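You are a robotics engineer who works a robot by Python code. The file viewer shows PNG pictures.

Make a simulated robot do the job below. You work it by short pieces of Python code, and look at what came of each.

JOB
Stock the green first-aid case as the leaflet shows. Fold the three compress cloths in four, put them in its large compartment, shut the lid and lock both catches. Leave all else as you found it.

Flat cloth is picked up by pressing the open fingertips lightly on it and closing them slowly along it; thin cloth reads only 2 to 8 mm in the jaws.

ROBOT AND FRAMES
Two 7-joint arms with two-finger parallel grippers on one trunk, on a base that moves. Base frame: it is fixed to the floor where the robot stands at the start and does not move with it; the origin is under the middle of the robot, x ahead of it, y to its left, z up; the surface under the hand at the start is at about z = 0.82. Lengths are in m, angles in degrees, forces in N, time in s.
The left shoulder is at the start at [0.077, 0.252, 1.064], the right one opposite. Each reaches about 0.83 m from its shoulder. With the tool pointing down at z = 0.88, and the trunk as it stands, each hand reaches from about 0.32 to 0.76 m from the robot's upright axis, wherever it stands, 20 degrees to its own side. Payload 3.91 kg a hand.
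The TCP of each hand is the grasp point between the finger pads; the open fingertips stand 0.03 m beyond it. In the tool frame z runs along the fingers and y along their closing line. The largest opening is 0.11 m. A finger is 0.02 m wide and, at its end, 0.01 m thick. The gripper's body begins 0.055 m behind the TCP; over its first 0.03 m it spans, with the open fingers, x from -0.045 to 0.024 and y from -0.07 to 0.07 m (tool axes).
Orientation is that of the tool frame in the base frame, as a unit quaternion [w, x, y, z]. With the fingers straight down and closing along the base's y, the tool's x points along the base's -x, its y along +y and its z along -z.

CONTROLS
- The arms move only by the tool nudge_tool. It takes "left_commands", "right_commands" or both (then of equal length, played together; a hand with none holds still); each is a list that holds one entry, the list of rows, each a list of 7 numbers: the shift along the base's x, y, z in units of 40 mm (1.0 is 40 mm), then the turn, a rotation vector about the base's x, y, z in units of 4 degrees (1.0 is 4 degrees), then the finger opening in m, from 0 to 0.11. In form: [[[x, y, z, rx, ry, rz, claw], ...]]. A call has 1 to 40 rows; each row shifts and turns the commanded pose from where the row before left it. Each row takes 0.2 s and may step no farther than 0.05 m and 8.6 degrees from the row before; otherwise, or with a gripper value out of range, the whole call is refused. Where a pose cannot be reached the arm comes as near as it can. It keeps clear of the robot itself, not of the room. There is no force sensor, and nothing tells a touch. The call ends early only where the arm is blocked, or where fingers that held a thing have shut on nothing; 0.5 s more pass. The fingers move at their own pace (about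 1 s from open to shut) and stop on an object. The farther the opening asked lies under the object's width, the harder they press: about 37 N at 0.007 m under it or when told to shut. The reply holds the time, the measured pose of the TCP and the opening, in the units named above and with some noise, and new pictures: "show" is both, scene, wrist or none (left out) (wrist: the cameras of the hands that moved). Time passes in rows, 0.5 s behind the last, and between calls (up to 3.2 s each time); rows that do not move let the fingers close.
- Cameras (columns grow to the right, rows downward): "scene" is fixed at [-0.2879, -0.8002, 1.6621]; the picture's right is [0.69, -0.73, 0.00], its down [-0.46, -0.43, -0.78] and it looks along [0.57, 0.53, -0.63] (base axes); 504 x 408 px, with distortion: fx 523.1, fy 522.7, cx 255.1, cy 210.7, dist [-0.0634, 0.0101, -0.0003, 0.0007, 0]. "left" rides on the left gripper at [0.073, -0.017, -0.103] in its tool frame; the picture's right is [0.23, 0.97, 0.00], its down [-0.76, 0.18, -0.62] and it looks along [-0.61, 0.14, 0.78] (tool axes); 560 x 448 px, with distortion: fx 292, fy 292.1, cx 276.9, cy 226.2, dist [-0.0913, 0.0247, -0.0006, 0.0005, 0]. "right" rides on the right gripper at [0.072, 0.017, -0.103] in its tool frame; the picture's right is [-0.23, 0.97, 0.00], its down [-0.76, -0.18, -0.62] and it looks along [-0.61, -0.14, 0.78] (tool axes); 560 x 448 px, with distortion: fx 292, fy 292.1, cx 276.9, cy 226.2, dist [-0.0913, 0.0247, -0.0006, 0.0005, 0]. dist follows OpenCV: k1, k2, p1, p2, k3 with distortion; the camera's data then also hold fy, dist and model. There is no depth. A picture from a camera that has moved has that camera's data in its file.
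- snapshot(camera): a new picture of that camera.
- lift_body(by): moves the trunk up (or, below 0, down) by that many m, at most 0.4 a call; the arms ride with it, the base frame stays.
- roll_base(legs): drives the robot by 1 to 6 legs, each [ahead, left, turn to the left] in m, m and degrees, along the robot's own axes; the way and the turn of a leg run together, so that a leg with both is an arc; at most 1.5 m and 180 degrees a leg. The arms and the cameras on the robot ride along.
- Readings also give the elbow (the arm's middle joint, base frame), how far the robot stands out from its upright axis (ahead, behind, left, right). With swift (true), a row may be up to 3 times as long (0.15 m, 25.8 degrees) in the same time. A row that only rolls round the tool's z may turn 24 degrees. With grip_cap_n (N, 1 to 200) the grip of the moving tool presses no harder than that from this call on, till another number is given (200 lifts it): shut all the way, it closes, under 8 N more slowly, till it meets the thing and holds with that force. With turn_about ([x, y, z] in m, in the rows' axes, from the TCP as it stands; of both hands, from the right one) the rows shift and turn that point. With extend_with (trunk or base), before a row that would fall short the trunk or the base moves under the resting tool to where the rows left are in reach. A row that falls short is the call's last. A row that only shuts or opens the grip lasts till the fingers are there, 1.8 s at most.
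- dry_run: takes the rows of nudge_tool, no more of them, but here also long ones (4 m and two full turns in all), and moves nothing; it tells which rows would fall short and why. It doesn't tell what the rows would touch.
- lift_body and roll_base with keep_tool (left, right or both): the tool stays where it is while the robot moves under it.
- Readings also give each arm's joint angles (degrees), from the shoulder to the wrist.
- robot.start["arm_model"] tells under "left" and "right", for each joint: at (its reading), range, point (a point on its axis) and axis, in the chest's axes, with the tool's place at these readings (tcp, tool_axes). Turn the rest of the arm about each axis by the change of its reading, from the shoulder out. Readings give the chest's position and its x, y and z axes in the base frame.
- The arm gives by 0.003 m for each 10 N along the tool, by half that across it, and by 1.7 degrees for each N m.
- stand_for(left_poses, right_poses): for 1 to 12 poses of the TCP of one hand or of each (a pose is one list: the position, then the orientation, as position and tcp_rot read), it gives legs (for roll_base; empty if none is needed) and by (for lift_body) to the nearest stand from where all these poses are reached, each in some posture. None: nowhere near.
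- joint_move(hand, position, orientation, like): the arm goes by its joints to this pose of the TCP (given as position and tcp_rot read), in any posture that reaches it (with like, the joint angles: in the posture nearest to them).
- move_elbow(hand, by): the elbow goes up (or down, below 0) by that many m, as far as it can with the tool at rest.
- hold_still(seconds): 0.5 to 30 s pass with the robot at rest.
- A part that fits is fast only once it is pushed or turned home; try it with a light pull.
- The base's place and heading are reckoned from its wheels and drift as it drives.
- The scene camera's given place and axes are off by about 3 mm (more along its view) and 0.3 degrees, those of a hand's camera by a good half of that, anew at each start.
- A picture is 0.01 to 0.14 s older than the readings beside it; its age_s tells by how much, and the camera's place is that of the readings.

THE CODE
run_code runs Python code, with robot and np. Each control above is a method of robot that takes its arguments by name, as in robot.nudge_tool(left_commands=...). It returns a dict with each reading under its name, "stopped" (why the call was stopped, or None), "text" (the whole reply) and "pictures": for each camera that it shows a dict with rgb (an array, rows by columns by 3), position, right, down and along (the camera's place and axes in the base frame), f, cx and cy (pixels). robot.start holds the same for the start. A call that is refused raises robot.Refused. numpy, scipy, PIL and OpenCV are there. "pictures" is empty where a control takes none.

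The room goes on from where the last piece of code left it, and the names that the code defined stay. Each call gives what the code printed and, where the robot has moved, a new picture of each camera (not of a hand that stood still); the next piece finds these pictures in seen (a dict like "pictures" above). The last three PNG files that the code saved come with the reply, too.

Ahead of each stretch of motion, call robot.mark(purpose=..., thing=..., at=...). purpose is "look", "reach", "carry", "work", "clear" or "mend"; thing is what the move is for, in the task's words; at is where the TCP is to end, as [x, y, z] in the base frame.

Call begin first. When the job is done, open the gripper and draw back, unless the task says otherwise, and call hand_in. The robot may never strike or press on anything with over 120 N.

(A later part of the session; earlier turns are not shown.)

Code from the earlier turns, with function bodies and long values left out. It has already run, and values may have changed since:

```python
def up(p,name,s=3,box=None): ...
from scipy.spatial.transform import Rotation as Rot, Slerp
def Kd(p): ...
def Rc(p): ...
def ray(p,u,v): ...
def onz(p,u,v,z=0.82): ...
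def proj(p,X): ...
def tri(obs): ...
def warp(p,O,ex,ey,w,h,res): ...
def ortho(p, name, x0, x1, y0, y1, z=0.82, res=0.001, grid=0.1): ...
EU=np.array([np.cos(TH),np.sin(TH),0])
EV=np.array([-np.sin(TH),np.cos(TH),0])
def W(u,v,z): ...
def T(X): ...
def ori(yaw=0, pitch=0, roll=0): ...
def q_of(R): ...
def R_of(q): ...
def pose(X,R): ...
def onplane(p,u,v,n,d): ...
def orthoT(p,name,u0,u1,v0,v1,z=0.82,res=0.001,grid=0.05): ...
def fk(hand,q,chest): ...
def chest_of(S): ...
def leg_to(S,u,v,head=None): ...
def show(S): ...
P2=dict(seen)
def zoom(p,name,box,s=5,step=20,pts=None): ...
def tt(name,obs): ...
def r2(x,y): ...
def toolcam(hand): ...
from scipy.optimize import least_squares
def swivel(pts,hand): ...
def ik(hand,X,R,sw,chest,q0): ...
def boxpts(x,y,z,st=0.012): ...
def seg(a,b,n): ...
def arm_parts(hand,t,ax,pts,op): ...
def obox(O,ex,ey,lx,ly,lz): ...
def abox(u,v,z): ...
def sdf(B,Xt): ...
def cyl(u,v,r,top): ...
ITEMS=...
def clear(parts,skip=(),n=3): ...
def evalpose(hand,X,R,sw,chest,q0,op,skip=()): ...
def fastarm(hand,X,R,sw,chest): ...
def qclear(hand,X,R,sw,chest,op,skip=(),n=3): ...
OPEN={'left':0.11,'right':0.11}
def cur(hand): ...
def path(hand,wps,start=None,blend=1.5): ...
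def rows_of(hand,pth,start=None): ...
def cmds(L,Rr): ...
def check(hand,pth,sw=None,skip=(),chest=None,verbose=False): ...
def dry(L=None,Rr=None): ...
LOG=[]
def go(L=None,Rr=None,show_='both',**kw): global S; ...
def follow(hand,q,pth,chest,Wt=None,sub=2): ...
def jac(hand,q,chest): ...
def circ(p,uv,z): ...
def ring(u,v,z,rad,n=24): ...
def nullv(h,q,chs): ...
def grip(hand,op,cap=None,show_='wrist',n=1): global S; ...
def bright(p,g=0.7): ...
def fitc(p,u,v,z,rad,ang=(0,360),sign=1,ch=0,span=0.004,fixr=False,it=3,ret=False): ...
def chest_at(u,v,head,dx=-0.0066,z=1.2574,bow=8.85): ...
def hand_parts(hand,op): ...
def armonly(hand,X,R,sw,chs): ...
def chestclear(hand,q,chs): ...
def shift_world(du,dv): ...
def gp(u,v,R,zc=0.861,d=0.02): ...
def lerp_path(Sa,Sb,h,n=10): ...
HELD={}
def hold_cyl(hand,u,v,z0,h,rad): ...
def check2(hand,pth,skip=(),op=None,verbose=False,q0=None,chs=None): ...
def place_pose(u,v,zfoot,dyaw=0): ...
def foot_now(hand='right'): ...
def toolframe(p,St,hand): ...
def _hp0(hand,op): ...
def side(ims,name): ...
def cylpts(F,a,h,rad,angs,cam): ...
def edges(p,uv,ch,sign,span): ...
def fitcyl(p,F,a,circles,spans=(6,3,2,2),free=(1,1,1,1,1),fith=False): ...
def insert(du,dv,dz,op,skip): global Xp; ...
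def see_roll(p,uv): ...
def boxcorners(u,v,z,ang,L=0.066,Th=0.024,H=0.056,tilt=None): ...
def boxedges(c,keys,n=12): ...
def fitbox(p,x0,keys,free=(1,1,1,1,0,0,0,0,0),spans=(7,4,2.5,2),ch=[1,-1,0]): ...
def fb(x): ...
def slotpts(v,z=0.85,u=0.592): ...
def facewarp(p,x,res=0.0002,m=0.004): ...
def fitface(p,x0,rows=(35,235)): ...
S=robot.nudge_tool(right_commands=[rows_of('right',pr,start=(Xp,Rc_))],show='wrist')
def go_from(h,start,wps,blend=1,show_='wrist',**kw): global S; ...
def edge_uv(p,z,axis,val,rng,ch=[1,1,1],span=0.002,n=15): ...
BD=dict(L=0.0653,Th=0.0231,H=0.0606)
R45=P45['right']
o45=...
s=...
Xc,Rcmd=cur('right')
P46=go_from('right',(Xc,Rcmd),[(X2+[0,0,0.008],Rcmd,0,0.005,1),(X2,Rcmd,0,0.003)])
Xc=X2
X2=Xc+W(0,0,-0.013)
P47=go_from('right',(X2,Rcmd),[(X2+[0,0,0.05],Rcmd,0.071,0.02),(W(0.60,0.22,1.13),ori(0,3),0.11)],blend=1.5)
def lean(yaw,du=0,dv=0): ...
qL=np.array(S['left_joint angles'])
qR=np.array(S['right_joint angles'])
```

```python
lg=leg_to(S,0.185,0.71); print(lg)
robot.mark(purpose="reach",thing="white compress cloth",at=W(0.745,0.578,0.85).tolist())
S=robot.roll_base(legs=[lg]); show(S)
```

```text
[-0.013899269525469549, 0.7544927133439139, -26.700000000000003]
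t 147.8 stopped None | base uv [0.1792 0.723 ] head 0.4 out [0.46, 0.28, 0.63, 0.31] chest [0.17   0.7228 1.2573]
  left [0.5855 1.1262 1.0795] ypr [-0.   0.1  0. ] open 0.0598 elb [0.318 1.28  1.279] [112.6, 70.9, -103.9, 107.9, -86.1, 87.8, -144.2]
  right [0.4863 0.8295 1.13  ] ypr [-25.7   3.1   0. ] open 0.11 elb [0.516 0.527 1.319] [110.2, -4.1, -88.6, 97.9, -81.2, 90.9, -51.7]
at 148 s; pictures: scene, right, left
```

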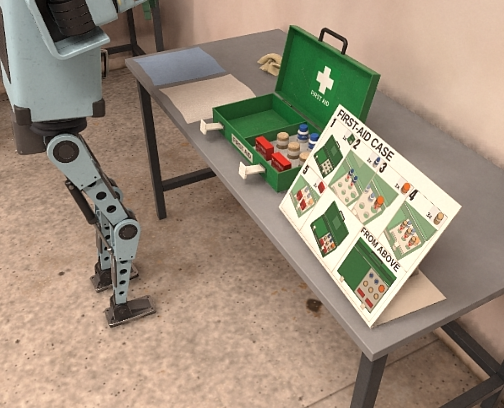

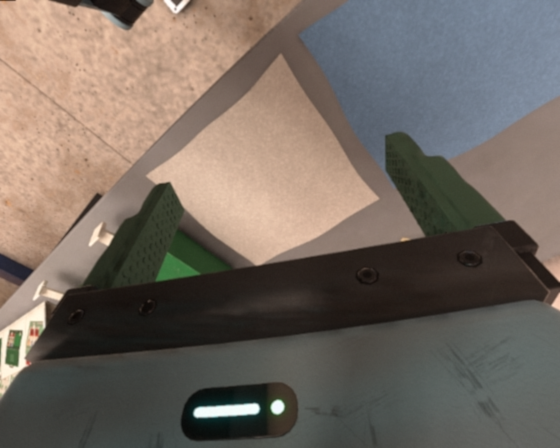

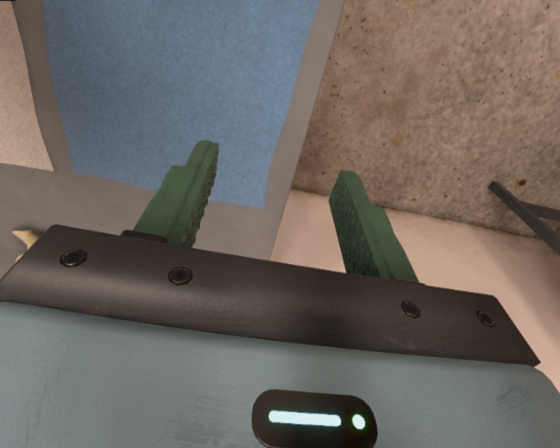

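```python
P50=dict(seen)
orthoT(P50['right'],'a.png',0.42,0.85,0.40,0.95,0.824,0.0005,0.02)
orthoT(P50['left'],'b.png',0.45,0.90,0.70,1.22,0.821,0.0006,0.02)
print([T(onz(P50['right'],*a,0.824)) for a in[(146.5,175.5),(281,54),(380,198)]], T(onz(P50['left'],53.5,171,0.821)))
print('leaflet now vs start',np.abs(P50['scene']['rgb'][150:330,300:470].astype(float)-P2['scene']['rgb'][150:330,300:470]).mean())
side([zoom(P50['scene'],None,(270,90,470,340),3),zoom(P2['scene'],None,(270,90,470,340),3)],'c.png')
```

```text
[array([0.4856, 0.5612, 0.824 ]), array([0.4867, 0.8399, 0.824 ]), array([0.7695, 0.8361, 0.824 ])] [0.768  0.8369 0.821 ]
leaflet now vs start 27.72488017429194
at 148 s; pictures: a.png, b.png, c.png
```

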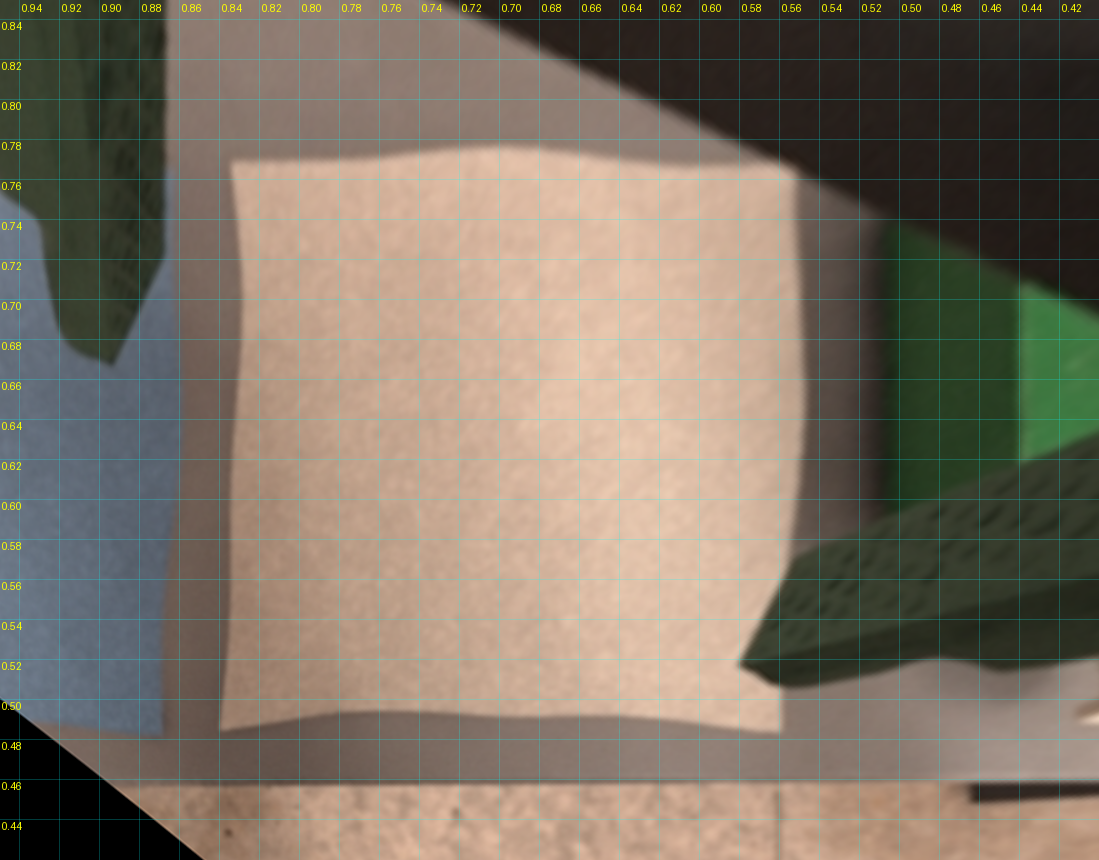

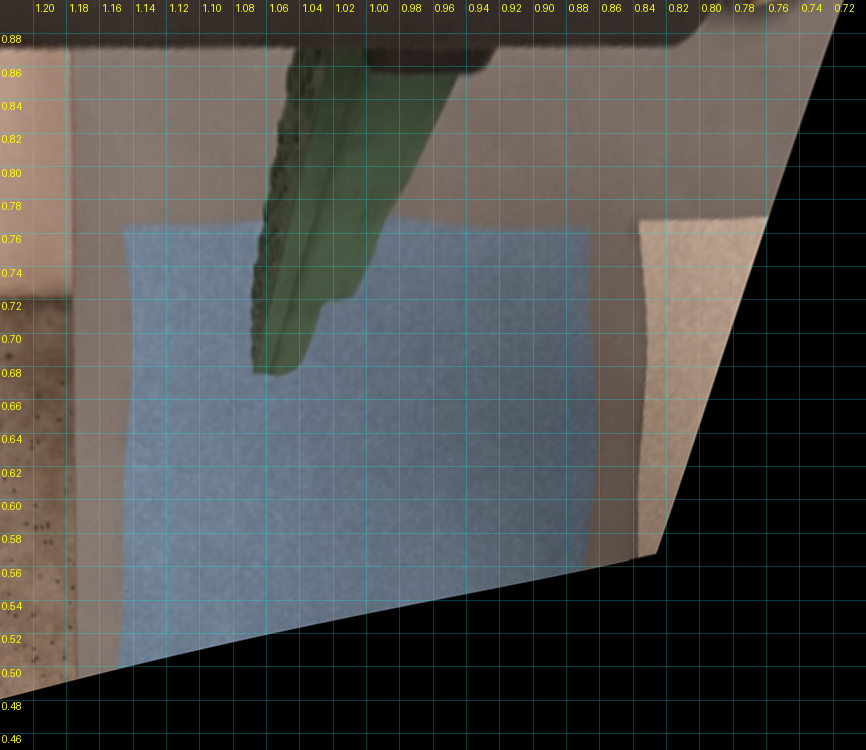

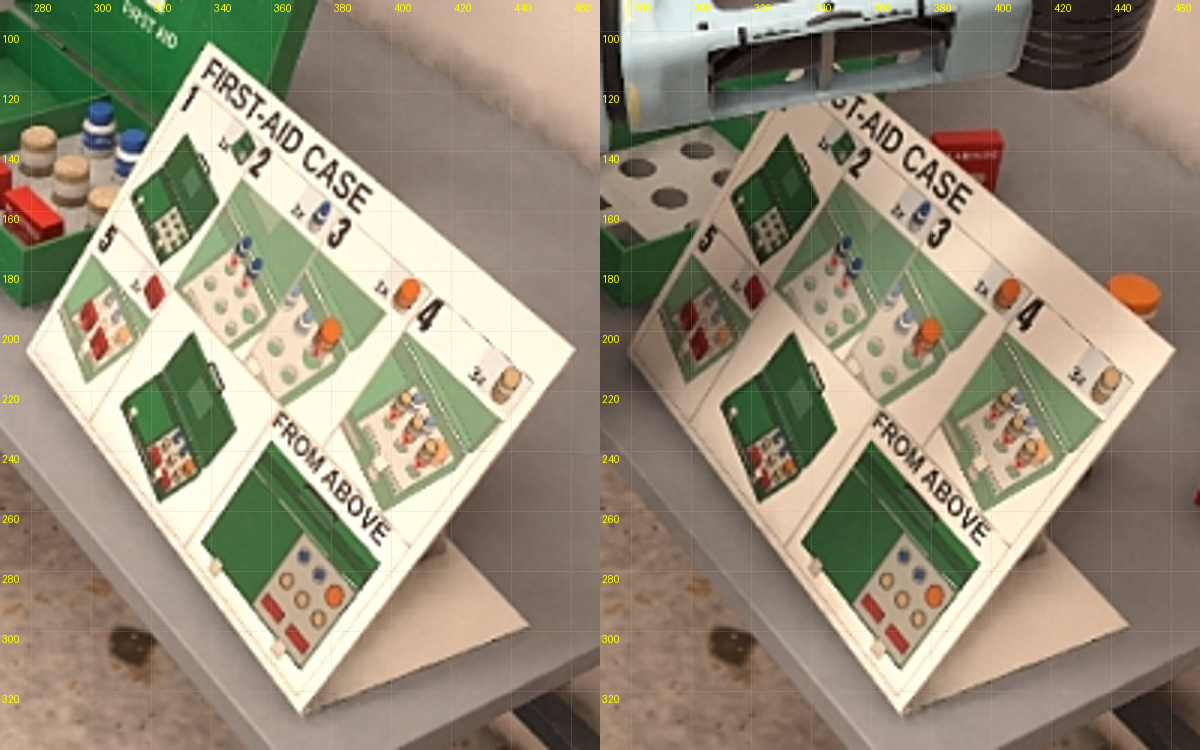

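```python
shift_world(0.003,0.001)
def hands_gap(pl,pr):
    from scipy.spatial import cKDTree
    n=max(len(pl),len(pr)); pl=list(pl)+[pl[-1]]*(n-len(pl)); pr=list(pr)+[pr[-1]]*(n-len(pr)); chs=chest_of(S); out=[]
    ql=follow('left',S['left_joint angles'],pl,chs); qr=follow('right',S['right_joint angles'],pr,chs)
    for a,b,qa,qb in zip(pl,pr,ql,qr):
        A=arm_parts('left',a[0],a[1].as_matrix(),fk('left',qa,chs)[2],a[2]); B=arm_parts('right',b[0],b[1].as_matrix(),fk('right',qb,chs)[2],b[2]); best=(9,)
        for ka,(Xa,ra) in A.items():
            tr=cKDTree(Xa)
            for kb,(Xb,rb) in B.items(): best=min(best,(round(float(tr.query(Xb)[0].min()-ra-rb),3),ka,kb))
        out.append(best)
    print('hands gap',min(out),'at',out.index(min(out)),'end',out[-1])
RR=lean(-90,0,-4); RL=lean(90,0,10)
def tipat(u,v,z,R): return W(u,v,z)-0.03*R.as_matrix()[:,2]
GR=tipat(0.751,0.574,0.85,RR); GL=tipat(0.754,0.813,0.85,RL)
pr=path('right',[(W(0.66,0.60,1.0),lean(-75,0,-4),0.08),(GR+[0,0,0.03],RR,0.06),(GR,RR,0.06,0.02)])
pl=path('left',[(W(0.69,0.90,1.0),lean(65,0,10),0.06),(GL+[0,0,0.03],RL,0.06),(GL,RL,0.06,0.02)])
check2('right',pr,skip=('table',)); check2('left',pl,skip=('table',)); hands_gap(pl,pr); dry(pl,pr)
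```

```text
right rows 15 end sw 6 limit margins [ 60.  21.  48.  41.  73.  25. 120.] min clear [((0.012, 'body', 'lid'), 12), ((0.012, 'body', 'lid'), 13), ((0.012, 'body', 'lid'), 14)]
left rows 16 end sw 11 limit margins [58. 33. 42. 37. 78. 28. 31.] min clear [((0.228, 'cam', 'lid'), 15), ((0.229, 'cam', 'lid'), 14), ((0.231, 'cam', 'lid'), 13)]
hands gap (0.06, 'cam', 'cam') at 15 end (0.06, 'cam', 'cam')
every row is in reach
at 148 s; pictures: scene
```

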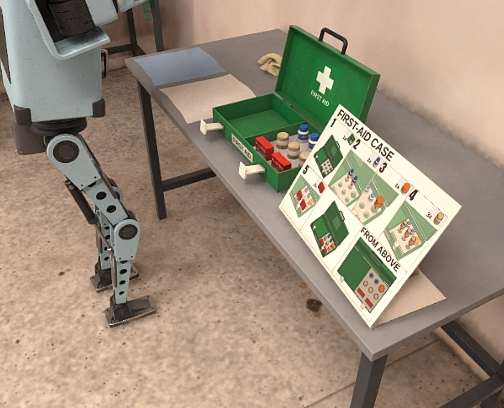

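```python
RR=lean(-90,0,-1); GR=tipat(0.751,0.574,0.85,RR)
pr=path('right',[(W(0.66,0.60,1.0),lean(-75,0,-1),0.08),(GR+[0,0,0.03],RR,0.06),(GR,RR,0.06,0.02)])
robot.mark(purpose="reach",thing="far corners of the white compress cloth",at=GR.tolist())
P51=go(pl,pr)
for h in('left','right'):
    pc=toolframe(P51[h],S,h); 
side([zoom(P51['left'],None,(140,20,420,280),3),zoom(P51['right'],None,(140,20,420,280),3)],'a.png')
```

```text
left err mm [-0.4 -1.2  0.7] deg 0.23 sw 9.6
right err mm [ 0.3 -0.9  0. ] deg 0.35 sw 5.9
t 151.4 stopped None | base uv [0.1792 0.7228] head 0.4 out [0.63, 0.28, 0.36, 0.39] chest [0.1705 0.7216 1.2571]
  left [0.7536 0.817  0.8802] ypr [ 90.1 -10.2  -0. ] open 0.0598 elb [0.51  1.008 1.173] [85.9, 10.4, -103.5, 48.4, -80.4, 63.6, -54.6]
  right [0.7513 0.5725 0.88  ] ypr [-89.7  -0.8   0. ] open 0.0601 elb [0.51  0.406 1.17 ] [84.7, 16.7, -99.2, 54.5, -92.9, 71.0, -50.5]
at 151 s; pictures: scene, right, left, a.png
```

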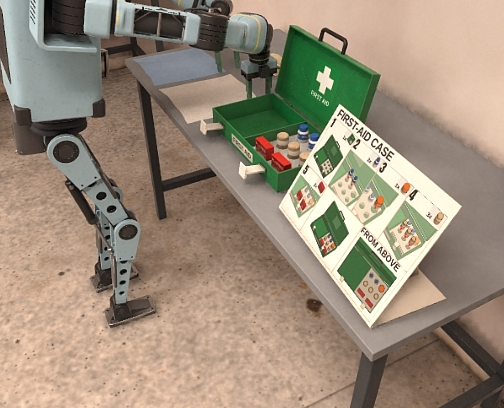

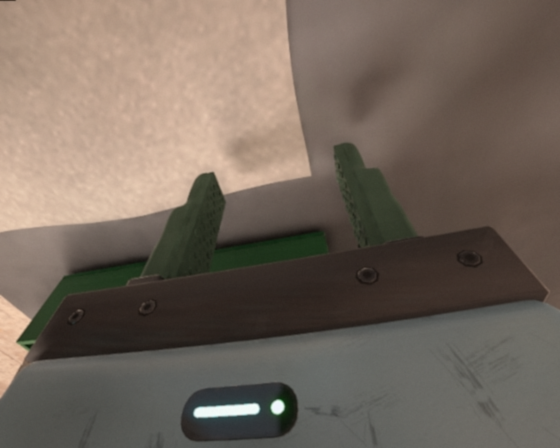

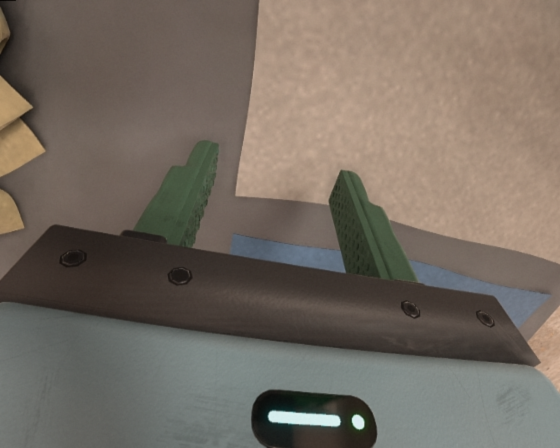

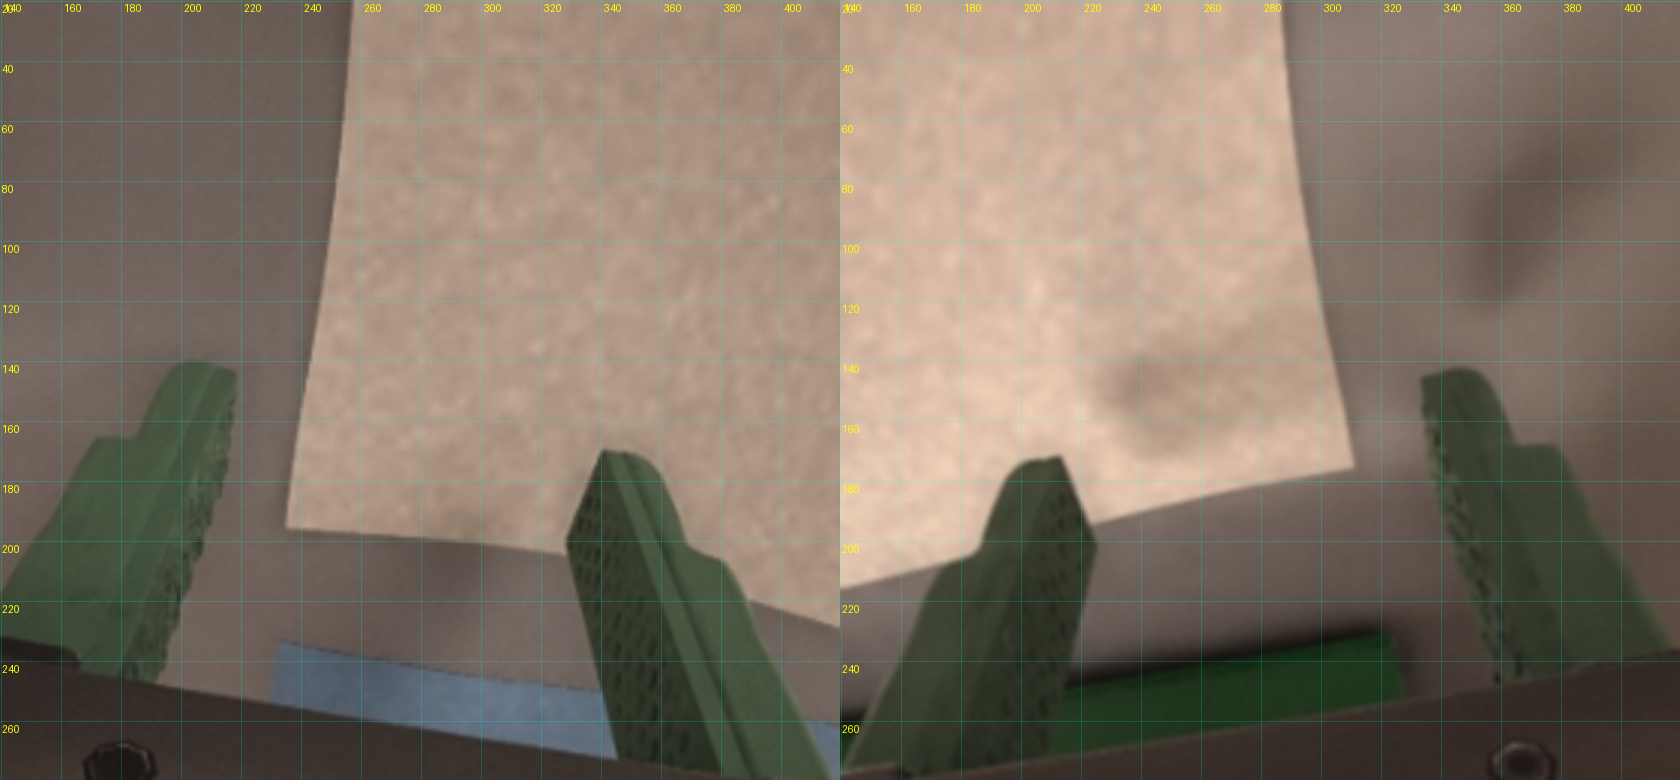

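```python
print(T(onz(P51['left'],235,195.5,0.821)),T(onz(P51['right'],311,175.5,0.824)))
tt('FL',[(P51['left'],235,195.5),(P50['left'],53.5,171),(P50['right'],380,198)])
CMD={}
def go2(wl=None,wr=None,blend=1.5,show_='both',chk=True,skip=('table',),run=True,**kw):
    """rows from the commanded pose"""
    global S
    ps={}
    for h,w in(('left',wl),('right',wr)):
        if w is not None:
            ps[h]=w if isinstance(w,Rows) else path(h,w,start=CMD.get(h) or cur(h),blend=blend)
            if chk: check2(h,ps[h],skip=skip)
    n=max(len(p) for p in ps.values()); cm={h+'_commands':[rows_of(h,list(p)+[p[-1]]*(n-len(p)),start=CMD.get(h) or cur(h))] for h,p in ps.items()}
    if chk and len(ps)==2: hands_gap(ps['left'],ps['right'])
    if not run: print(robot.dry_run(**cm)['text']); return
    S=robot.nudge_tool(**cm,show=show_,**kw)
    for h,p in ps.items():
        OPEN[h]=p[-1][2]; CMD[h]=p[-1][:2]; X,R=cur(h); print(h,'err mm',(T(X-p[-1][0])*1000).round(1),'deg',round(np.degrees((R*p[-1][1].inv()).magnitude()),2))
    if S['stopped']: print(S['text']); CMD.clear()
    show(S); LOG.append(S); return S['pictures']
class Rows(list): pass
GR=tipat(0.751,0.573,0.8205,RR); GL=tipat(0.754,0.814,0.8205,RL)
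P52=go2([(GL+[0,0,0.008],RL,0.06,0.015),(GL,RL,0.06,0.005)],[(GR+[0,0,0.008],RR,0.06,0.015),(GR,RR,0.06,0.005)],blend=1,chk=False)
```

```text
[0.7736 0.8378 0.821 ] [0.7684 0.5563 0.824 ]
FL [0.7717 0.8364 0.8204] [0.0025, 0.0028, 0.0009]
left err mm [-0.4  1.   0.9] deg 0.31
right err mm [0.1 0.5 5.3] deg 0.33
t 152.6 stopped None | base uv [0.1792 0.7228] head 0.4 out [0.63, 0.28, 0.34, 0.38] chest [0.1691 0.7217 1.2574]
  left [0.7536 0.8202 0.8509] ypr [ 90.1 -10.3  -0.1] open 0.0598 elb [0.505 0.994 1.154] [82.4, 7.9, -103.3, 42.1, -80.3, 62.0, -58.5]
  right [0.7511 0.573  0.8558] ypr [-90.2  -0.9  -0.2] open 0.0598 elb [0.507 0.419 1.155] [82.1, 14.6, -99.3, 49.6, -93.0, 69.1, -52.5]
at 153 s; pictures: scene, right, left
```

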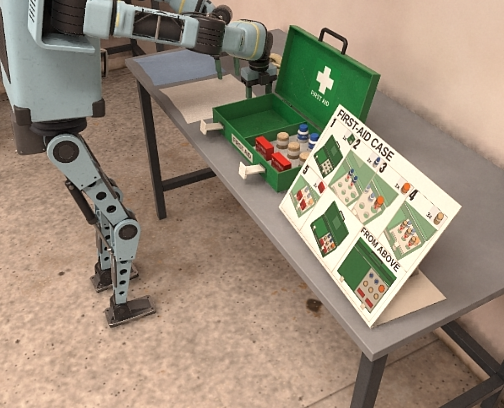

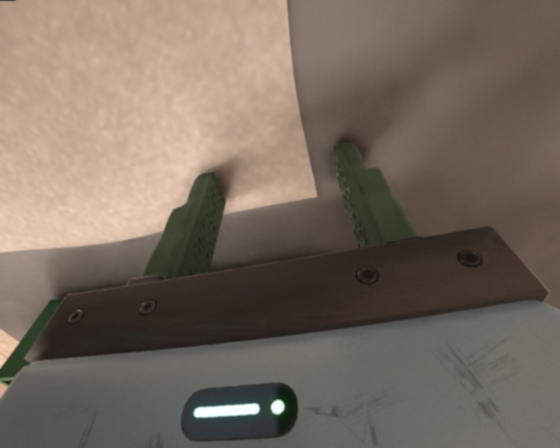

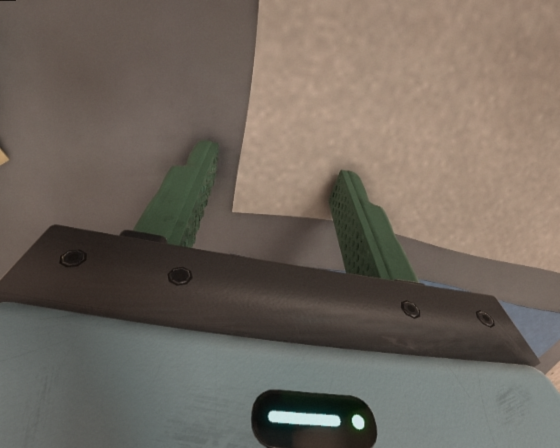

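```python
ZC={'right':0.8258,'left':0.8212}
def pinch_rows(X,R,op,d,n=10,keep=1.0):
    """d: unit vector toward the inner finger"""
    out=Rows([(X,R,op)])
    for i in range(1,n+1):
        f=i/n; out.append((X+d*keep*(op/2-0.002)*min(1,(i+0.7)/n),R,op*(1-f)))
    return Rows(out+[out[-1]]*2)
robot.mark(purpose="work",thing="white compress cloth, first fold",at=W(0.50,0.573,0.86).tolist())
GR=tipat(0.751,0.573,ZC['right']-0.0015,RR); GL=tipat(0.754,0.814,ZC['left']-0.0018,RL)
P53=go2(pinch_rows(GL,RL,0.06,-EU),pinch_rows(GR,RR,0.06,-EU),chk=False,grip_cap_n=200)
side([zoom(P53['left'],None,(140,20,420,280),3),zoom(P53['right'],None,(140,20,420,280),3)],'a.png')
```

```text
left err mm [ 1.3 -0.6  2.1] deg 0.26
right err mm [0.3 0.6 1.8] deg 0.37
t 155.9 stopped None | base uv [0.1792 0.7228] head 0.4 out [0.6, 0.28, 0.37, 0.41] chest [0.1701 0.7217 1.2569]
  left [0.7273 0.8186 0.851 ] ypr [90.2 -9.9  0. ] open 0.002 elb [0.504 1.025 1.162] [84.1, 13.3, -105.5, 55.6, -83.4, 59.8, -49.6]
  right [0.7233 0.573  0.8561] ypr [-90.2  -1.3  -0.1] open 0.002 elb [0.504 0.387 1.163] [83.6, 20.0, -102.1, 62.4, -94.2, 67.3, -44.6]
at 156 s; pictures: scene, right, left, a.png
```

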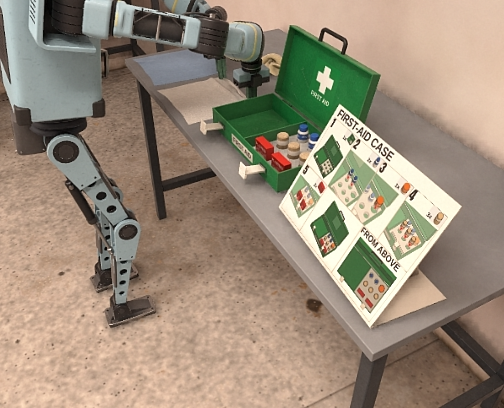

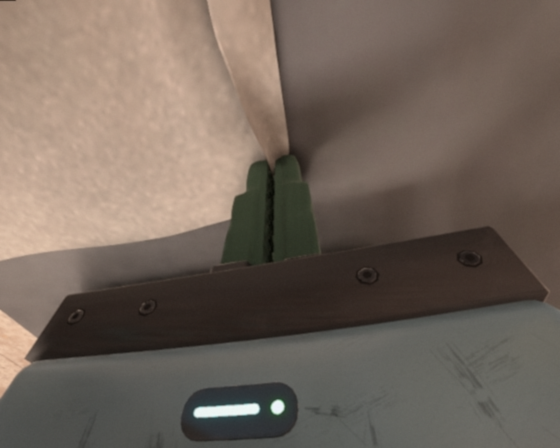

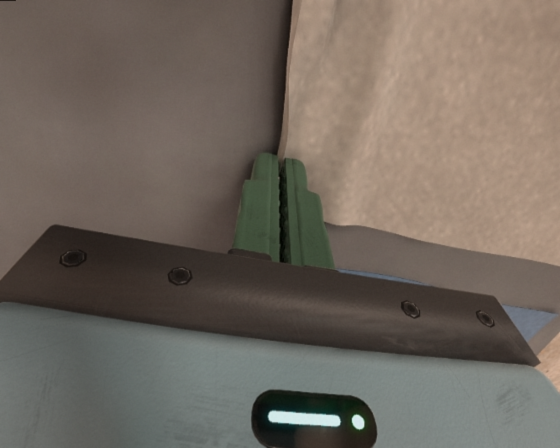

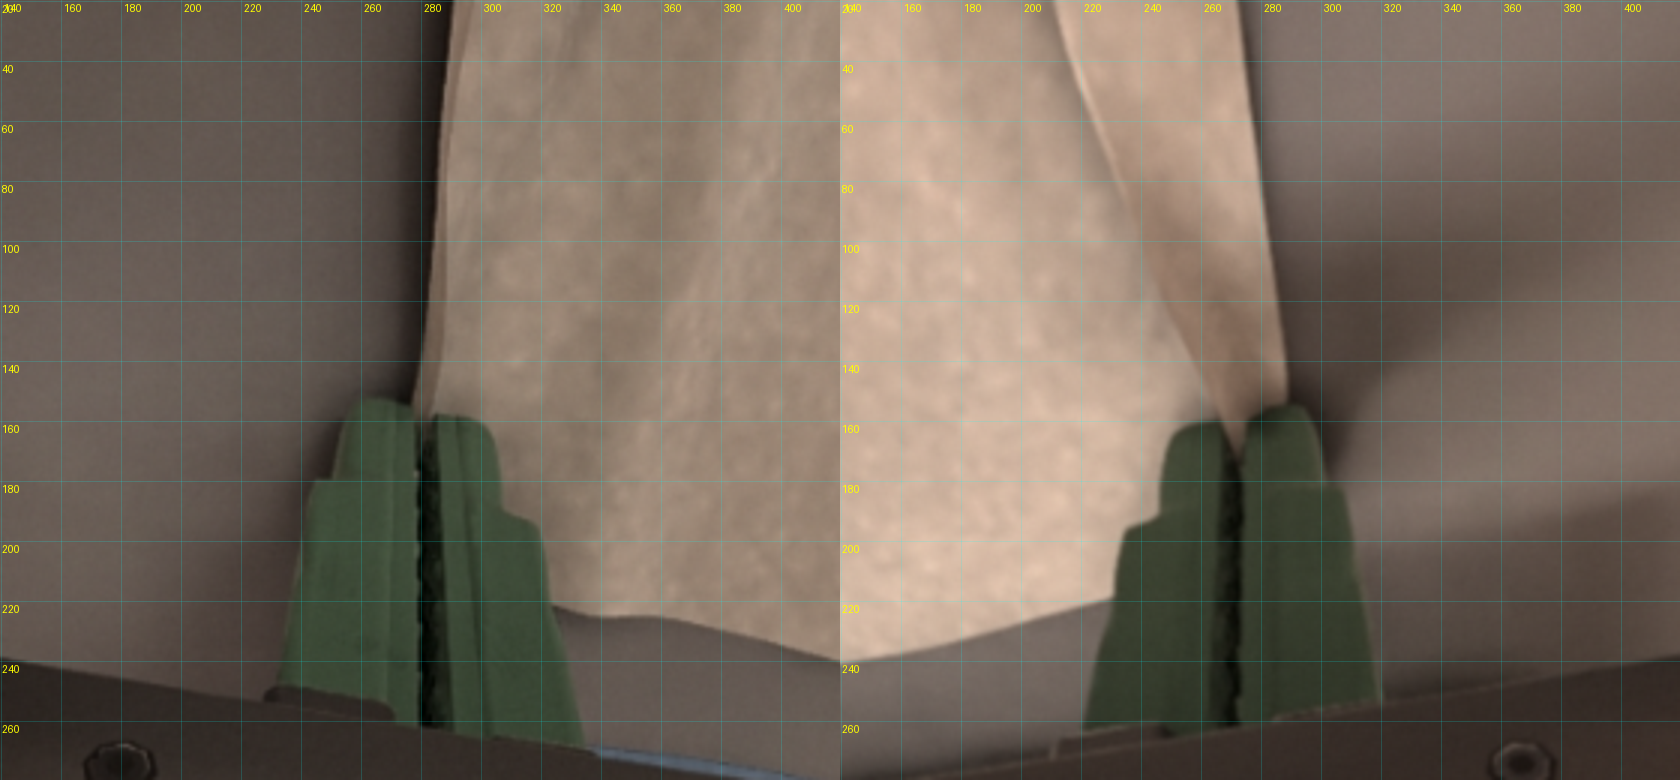

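```python
def both(u,z,du=0,vr=0.573,vl=0.814,op=0,sp=0.025):
    Rr=lean(-90,du,-1); Rl=lean(90,du,10)
    return (tipat(u+0.002,vl,z+ZC['left'],Rl),Rl,op,sp),(tipat(u,vr,z+ZC['right'],Rr),Rr,op,sp)
way=[both(0.715,0.03,0,sp=0.015),both(0.68,0.07,-5),both(0.62,0.095,-12)]
go2([w[0] for w in way],[w[1] for w in way],run=False)
P54=go2([w[0] for w in way],[w[1] for w in way],chk=False)
side([orthoT(P54['left'],None,0.42,0.82,0.5,0.9,0.821,0.0005,0.02),orthoT(P54['right'],None,0.42,0.82,0.5,0.9,0.824,0.0005,0.02)],'a.png')
up(P54['scene'],'b.png',6,(120,20,300,160))
```

```text
left rows 9 end sw 14 limit margins [ 71.  37.  35.  36.  55.  55. 123.] min clear [((0.235, 'cam', 'lid'), 0), ((0.236, 'cam', 'lid'), 1), ((0.238, 'cam', 'lid'), 2)]
right rows 9 end sw 8 limit margins [ 76.  43.  42.  33.  52.  44. 128.] min clear [((0.021, 'body', 'lid'), 0), ((0.024, 'body', 'lid'), 1), ((0.031, 'body', 'lid'), 2)]
hands gap (0.054, 'cam', 'cam') at 0 end (0.054, 'cam', 'cam')
every row is in reach
left err mm [-0.4  0.2 -0.3] deg 0.28
right err mm [-0.3  0.2 -0.2] deg 0.47
t 158.2 stopped None | base uv [0.1793 0.7228] head 0.4 out [0.48, 0.28, 0.47, 0.51] chest [0.1701 0.7217 1.2572]
  left [0.6154 0.8194 0.9448] ypr [ 89.   -9.7 -12.1] open 0.002 elb [0.486 1.123 1.244] [99.0, 30.7, -112.7, 107.7, -108.5, 56.7, -6.9]
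  right [0.6135 0.5727 0.9499] ypr [-89.9  -1.5  11.9] open 0.002 elb [0.471 0.289 1.22 ] [93.2, 38.3, -104.3, 111.2, -112.5, 71.0, -11.0]
at 158 s; pictures: scene, right, left, a.png, b.png
```

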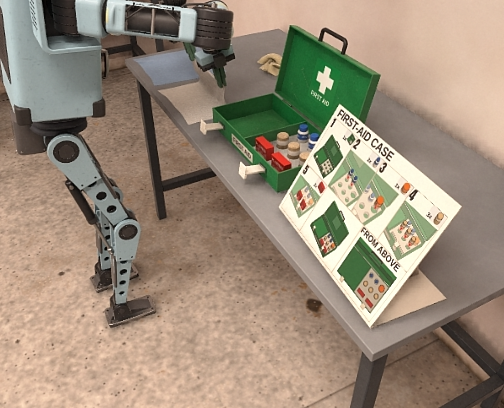

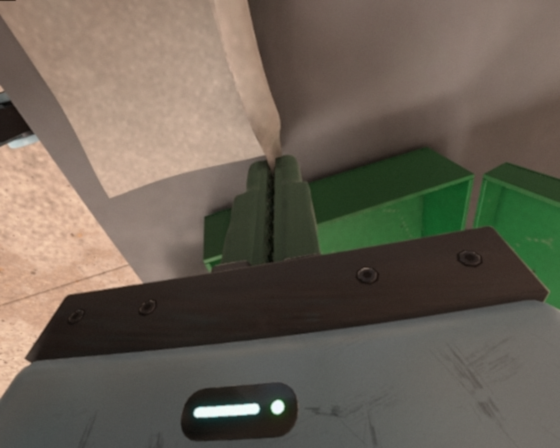

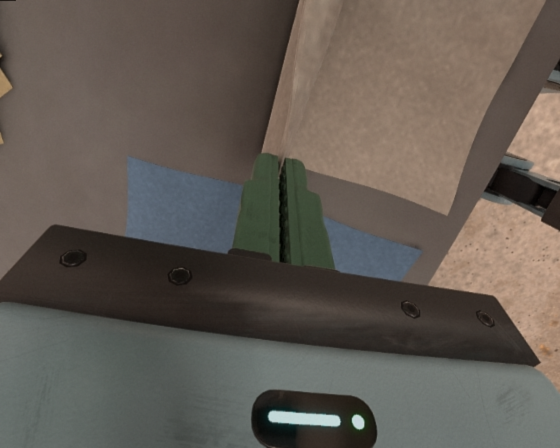

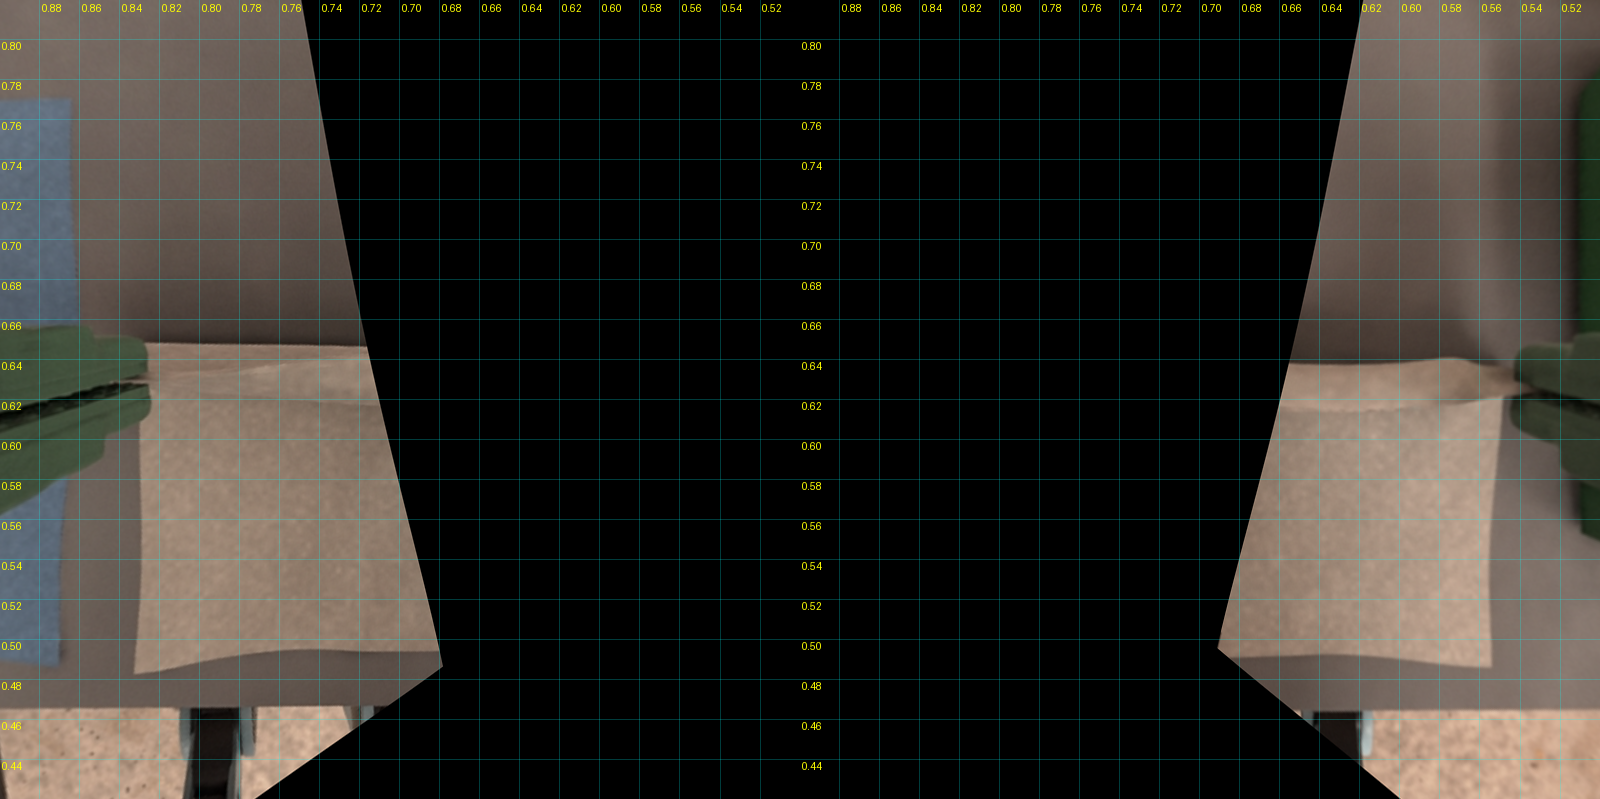

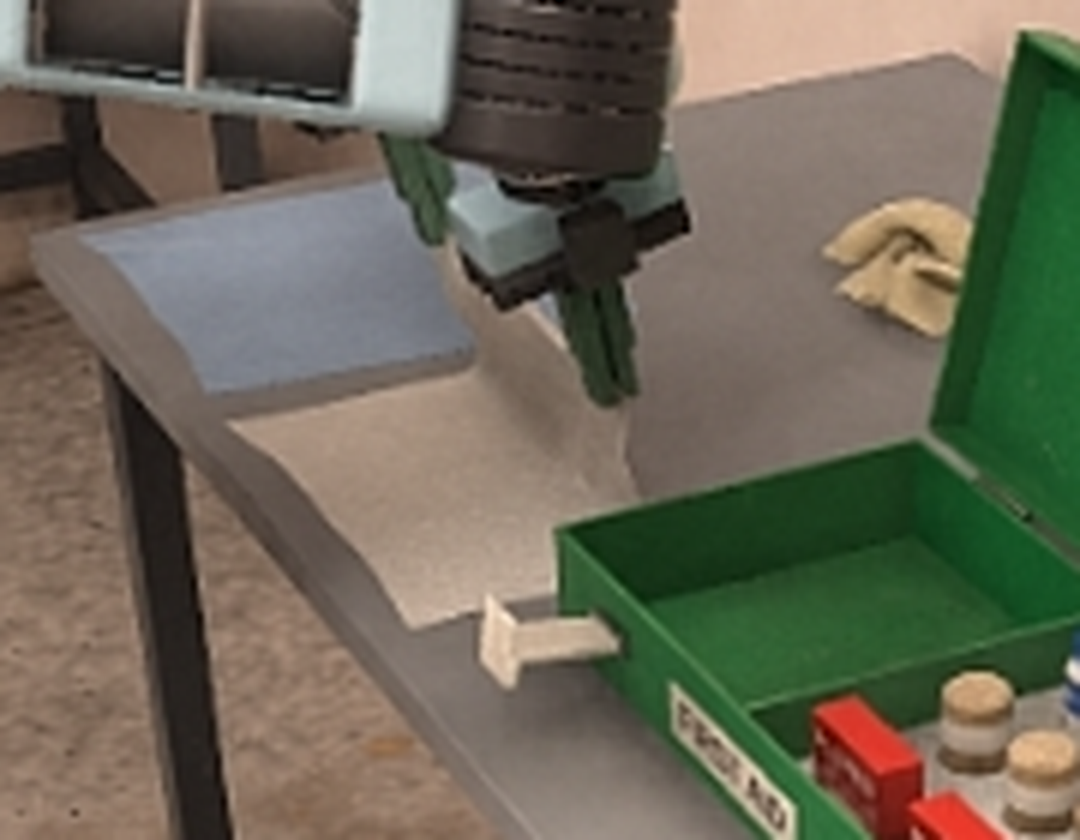

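```python
way=[both(0.565,0.068,-19,vr=0.575,vl=0.815),both(0.524,0.02,-24,vr=0.578,vl=0.816,sp=0.02)]
go2([w[0] for w in way],[w[1] for w in way],run=False)
P55=go2([w[0] for w in way],[w[1] for w in way],chk=False)
side([orthoT(P55['left'],None,0.42,0.72,0.5,0.9,0.823,0.0005,0.02),orthoT(P55['right'],None,0.42,0.72,0.5,0.9,0.826,0.0005,0.02)],'a.png')
up(P55['scene'],'b.png',6,(120,20,300,160))
```

```text
left rows 8 end sw 10 limit margins [ 71.  54.  27.  19.  13.  49. 149.] min clear [((0.265, 'cam', 'wallF'), 6), ((0.265, 'cam', 'wallF'), 7), ((0.267, 'cam', 'wallF'), 5)]
right rows 8 end sw 5 limit margins [ 77.  61.  33.  16.  15.  38. 157.] min clear [((0.056, 'fing', 'wallL'), 3), ((0.057, 'fing', 'wallF'), 4), ((0.057, 'fing', 'wallL'), 2)]
hands gap (0.05, 'cam', 'cam') at 6 end (0.05, 'cam', 'cam')
every row is in reach
left err mm [ 0.5  0.6 -0.3] deg 0.17
right err mm [-0.6  0.2  0.1] deg 0.24
t 160.3 stopped None | base uv [0.1792 0.7228] head 0.4 out [0.37, 0.28, 0.48, 0.51] chest [0.1702 0.7217 1.2571]
  left [0.5144 0.8217 0.8679] ypr [ 87.8  -9.6 -24.1] open 0.002 elb [0.471 1.129 1.173] [85.9, 31.6, -120.9, 124.5, -150.8, 65.2, 23.7]
  right [0.5112 0.5777 0.8733] ypr [-89.9  -1.1  23.8] open 0.002 elb [0.455 0.287 1.158] [81.3, 38.4, -115.4, 128.0, -149.1, 76.0, 16.0]
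at 160 s; pictures: scene, right, left, a.png, b.png
```

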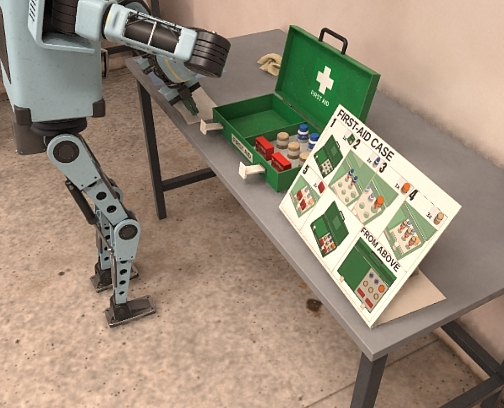

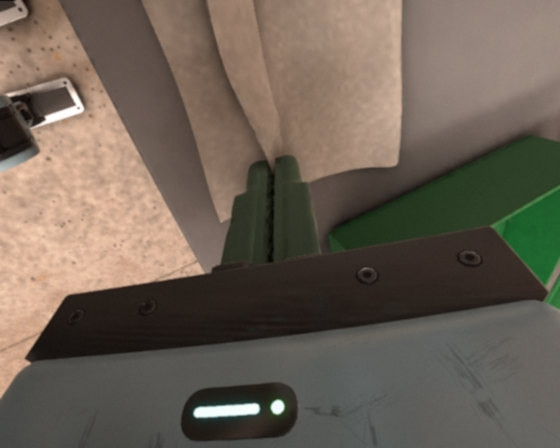

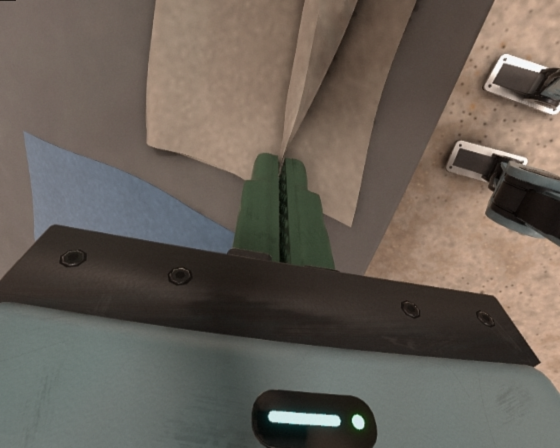

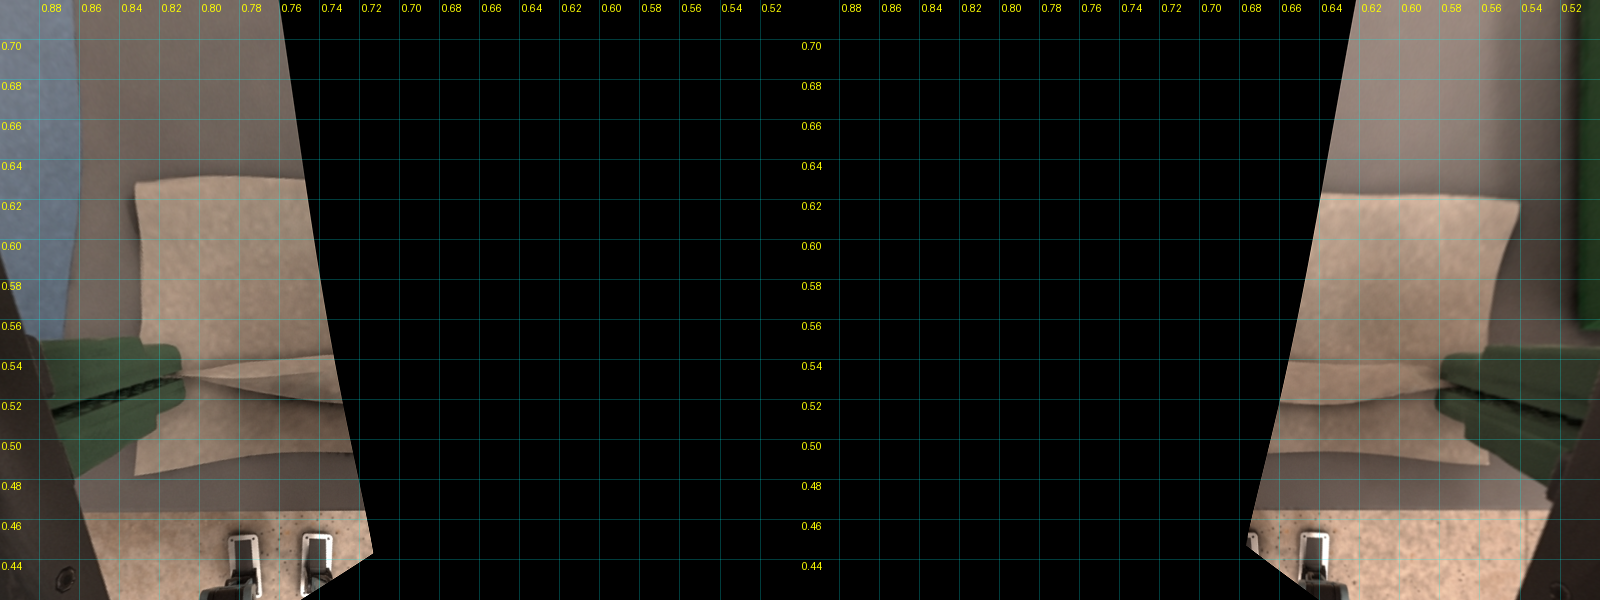

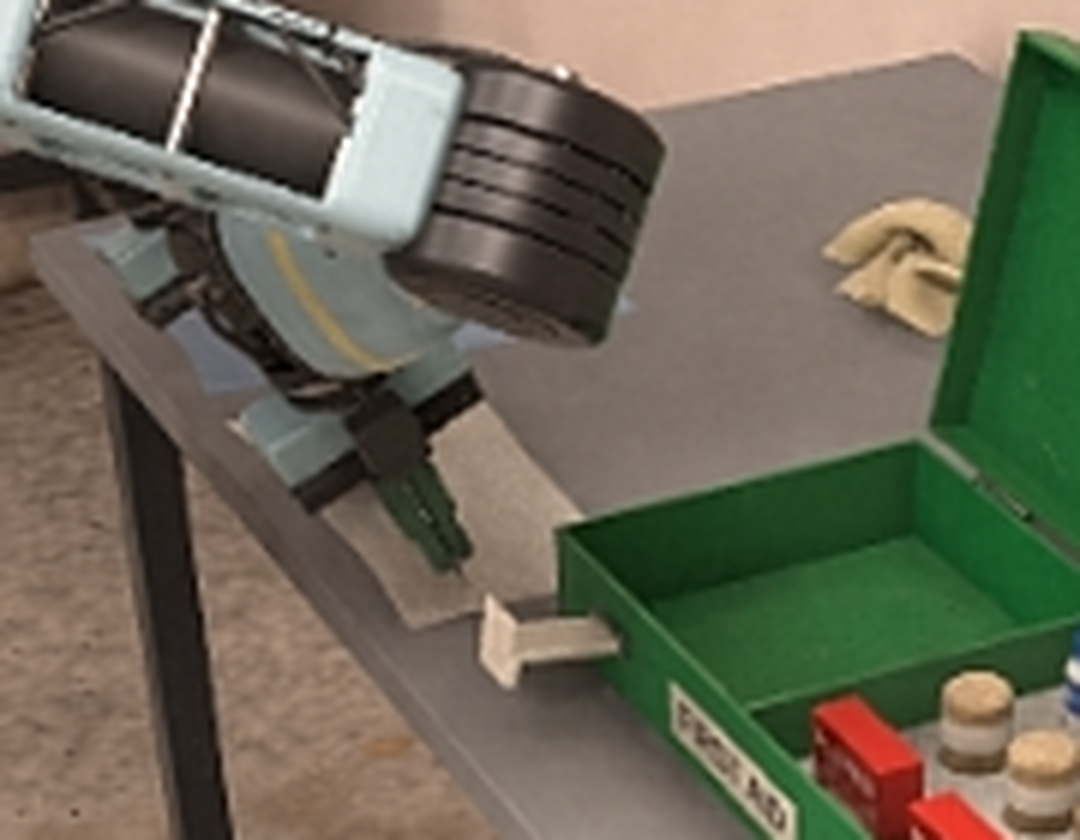

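```python
robot.mark(purpose="clear",thing="white compress cloth",at=W(0.52,0.578,0.97).tolist())
way=[both(0.512,0.022,-24,vr=0.578,vl=0.816,op=0.04,sp=0.004),both(0.50,0.07,-15,vr=0.575,vl=0.82,op=0.06,sp=0.02),both(0.53,0.13,-5,vr=0.57,vl=0.835,op=0.06,sp=0.03)]
P56=go2([w[0] for w in way],[w[1] for w in way],chk=False)
side([orthoT(P56['left'],None,0.42,0.72,0.5,0.9,0.823,0.0005,0.02),orthoT(P56['right'],None,0.42,0.72,0.5,0.9,0.826,0.0005,0.02)],'a.png')
up(P56['scene'],'b.png',6,(120,20,300,160))
```

```text
left err mm [0.5 0.4 0.1] deg 0.3
right err mm [-1.4  0.1  0.2] deg 0.56
t 162.8 stopped None | base uv [0.1792 0.7228] head 0.4 out [0.4, 0.28, 0.5, 0.53] chest [0.17   0.7216 1.2572]
  left [0.5299 0.8406 0.9807] ypr [89.7 -9.9 -4.8] open 0.0598 elb [0.464 1.16  1.27 ] [104.3, 38.0, -113.1, 124.3, -102.3, 61.1, -1.9]
  right [0.526  0.5696 0.9859] ypr [-90.4  -1.3   4.9] open 0.059 elb [0.458 0.267 1.237] [96.4, 43.0, -103.0, 126.8, -105.1, 77.8, -3.0]
at 163 s; pictures: scene, right, left, a.png, b.png
```

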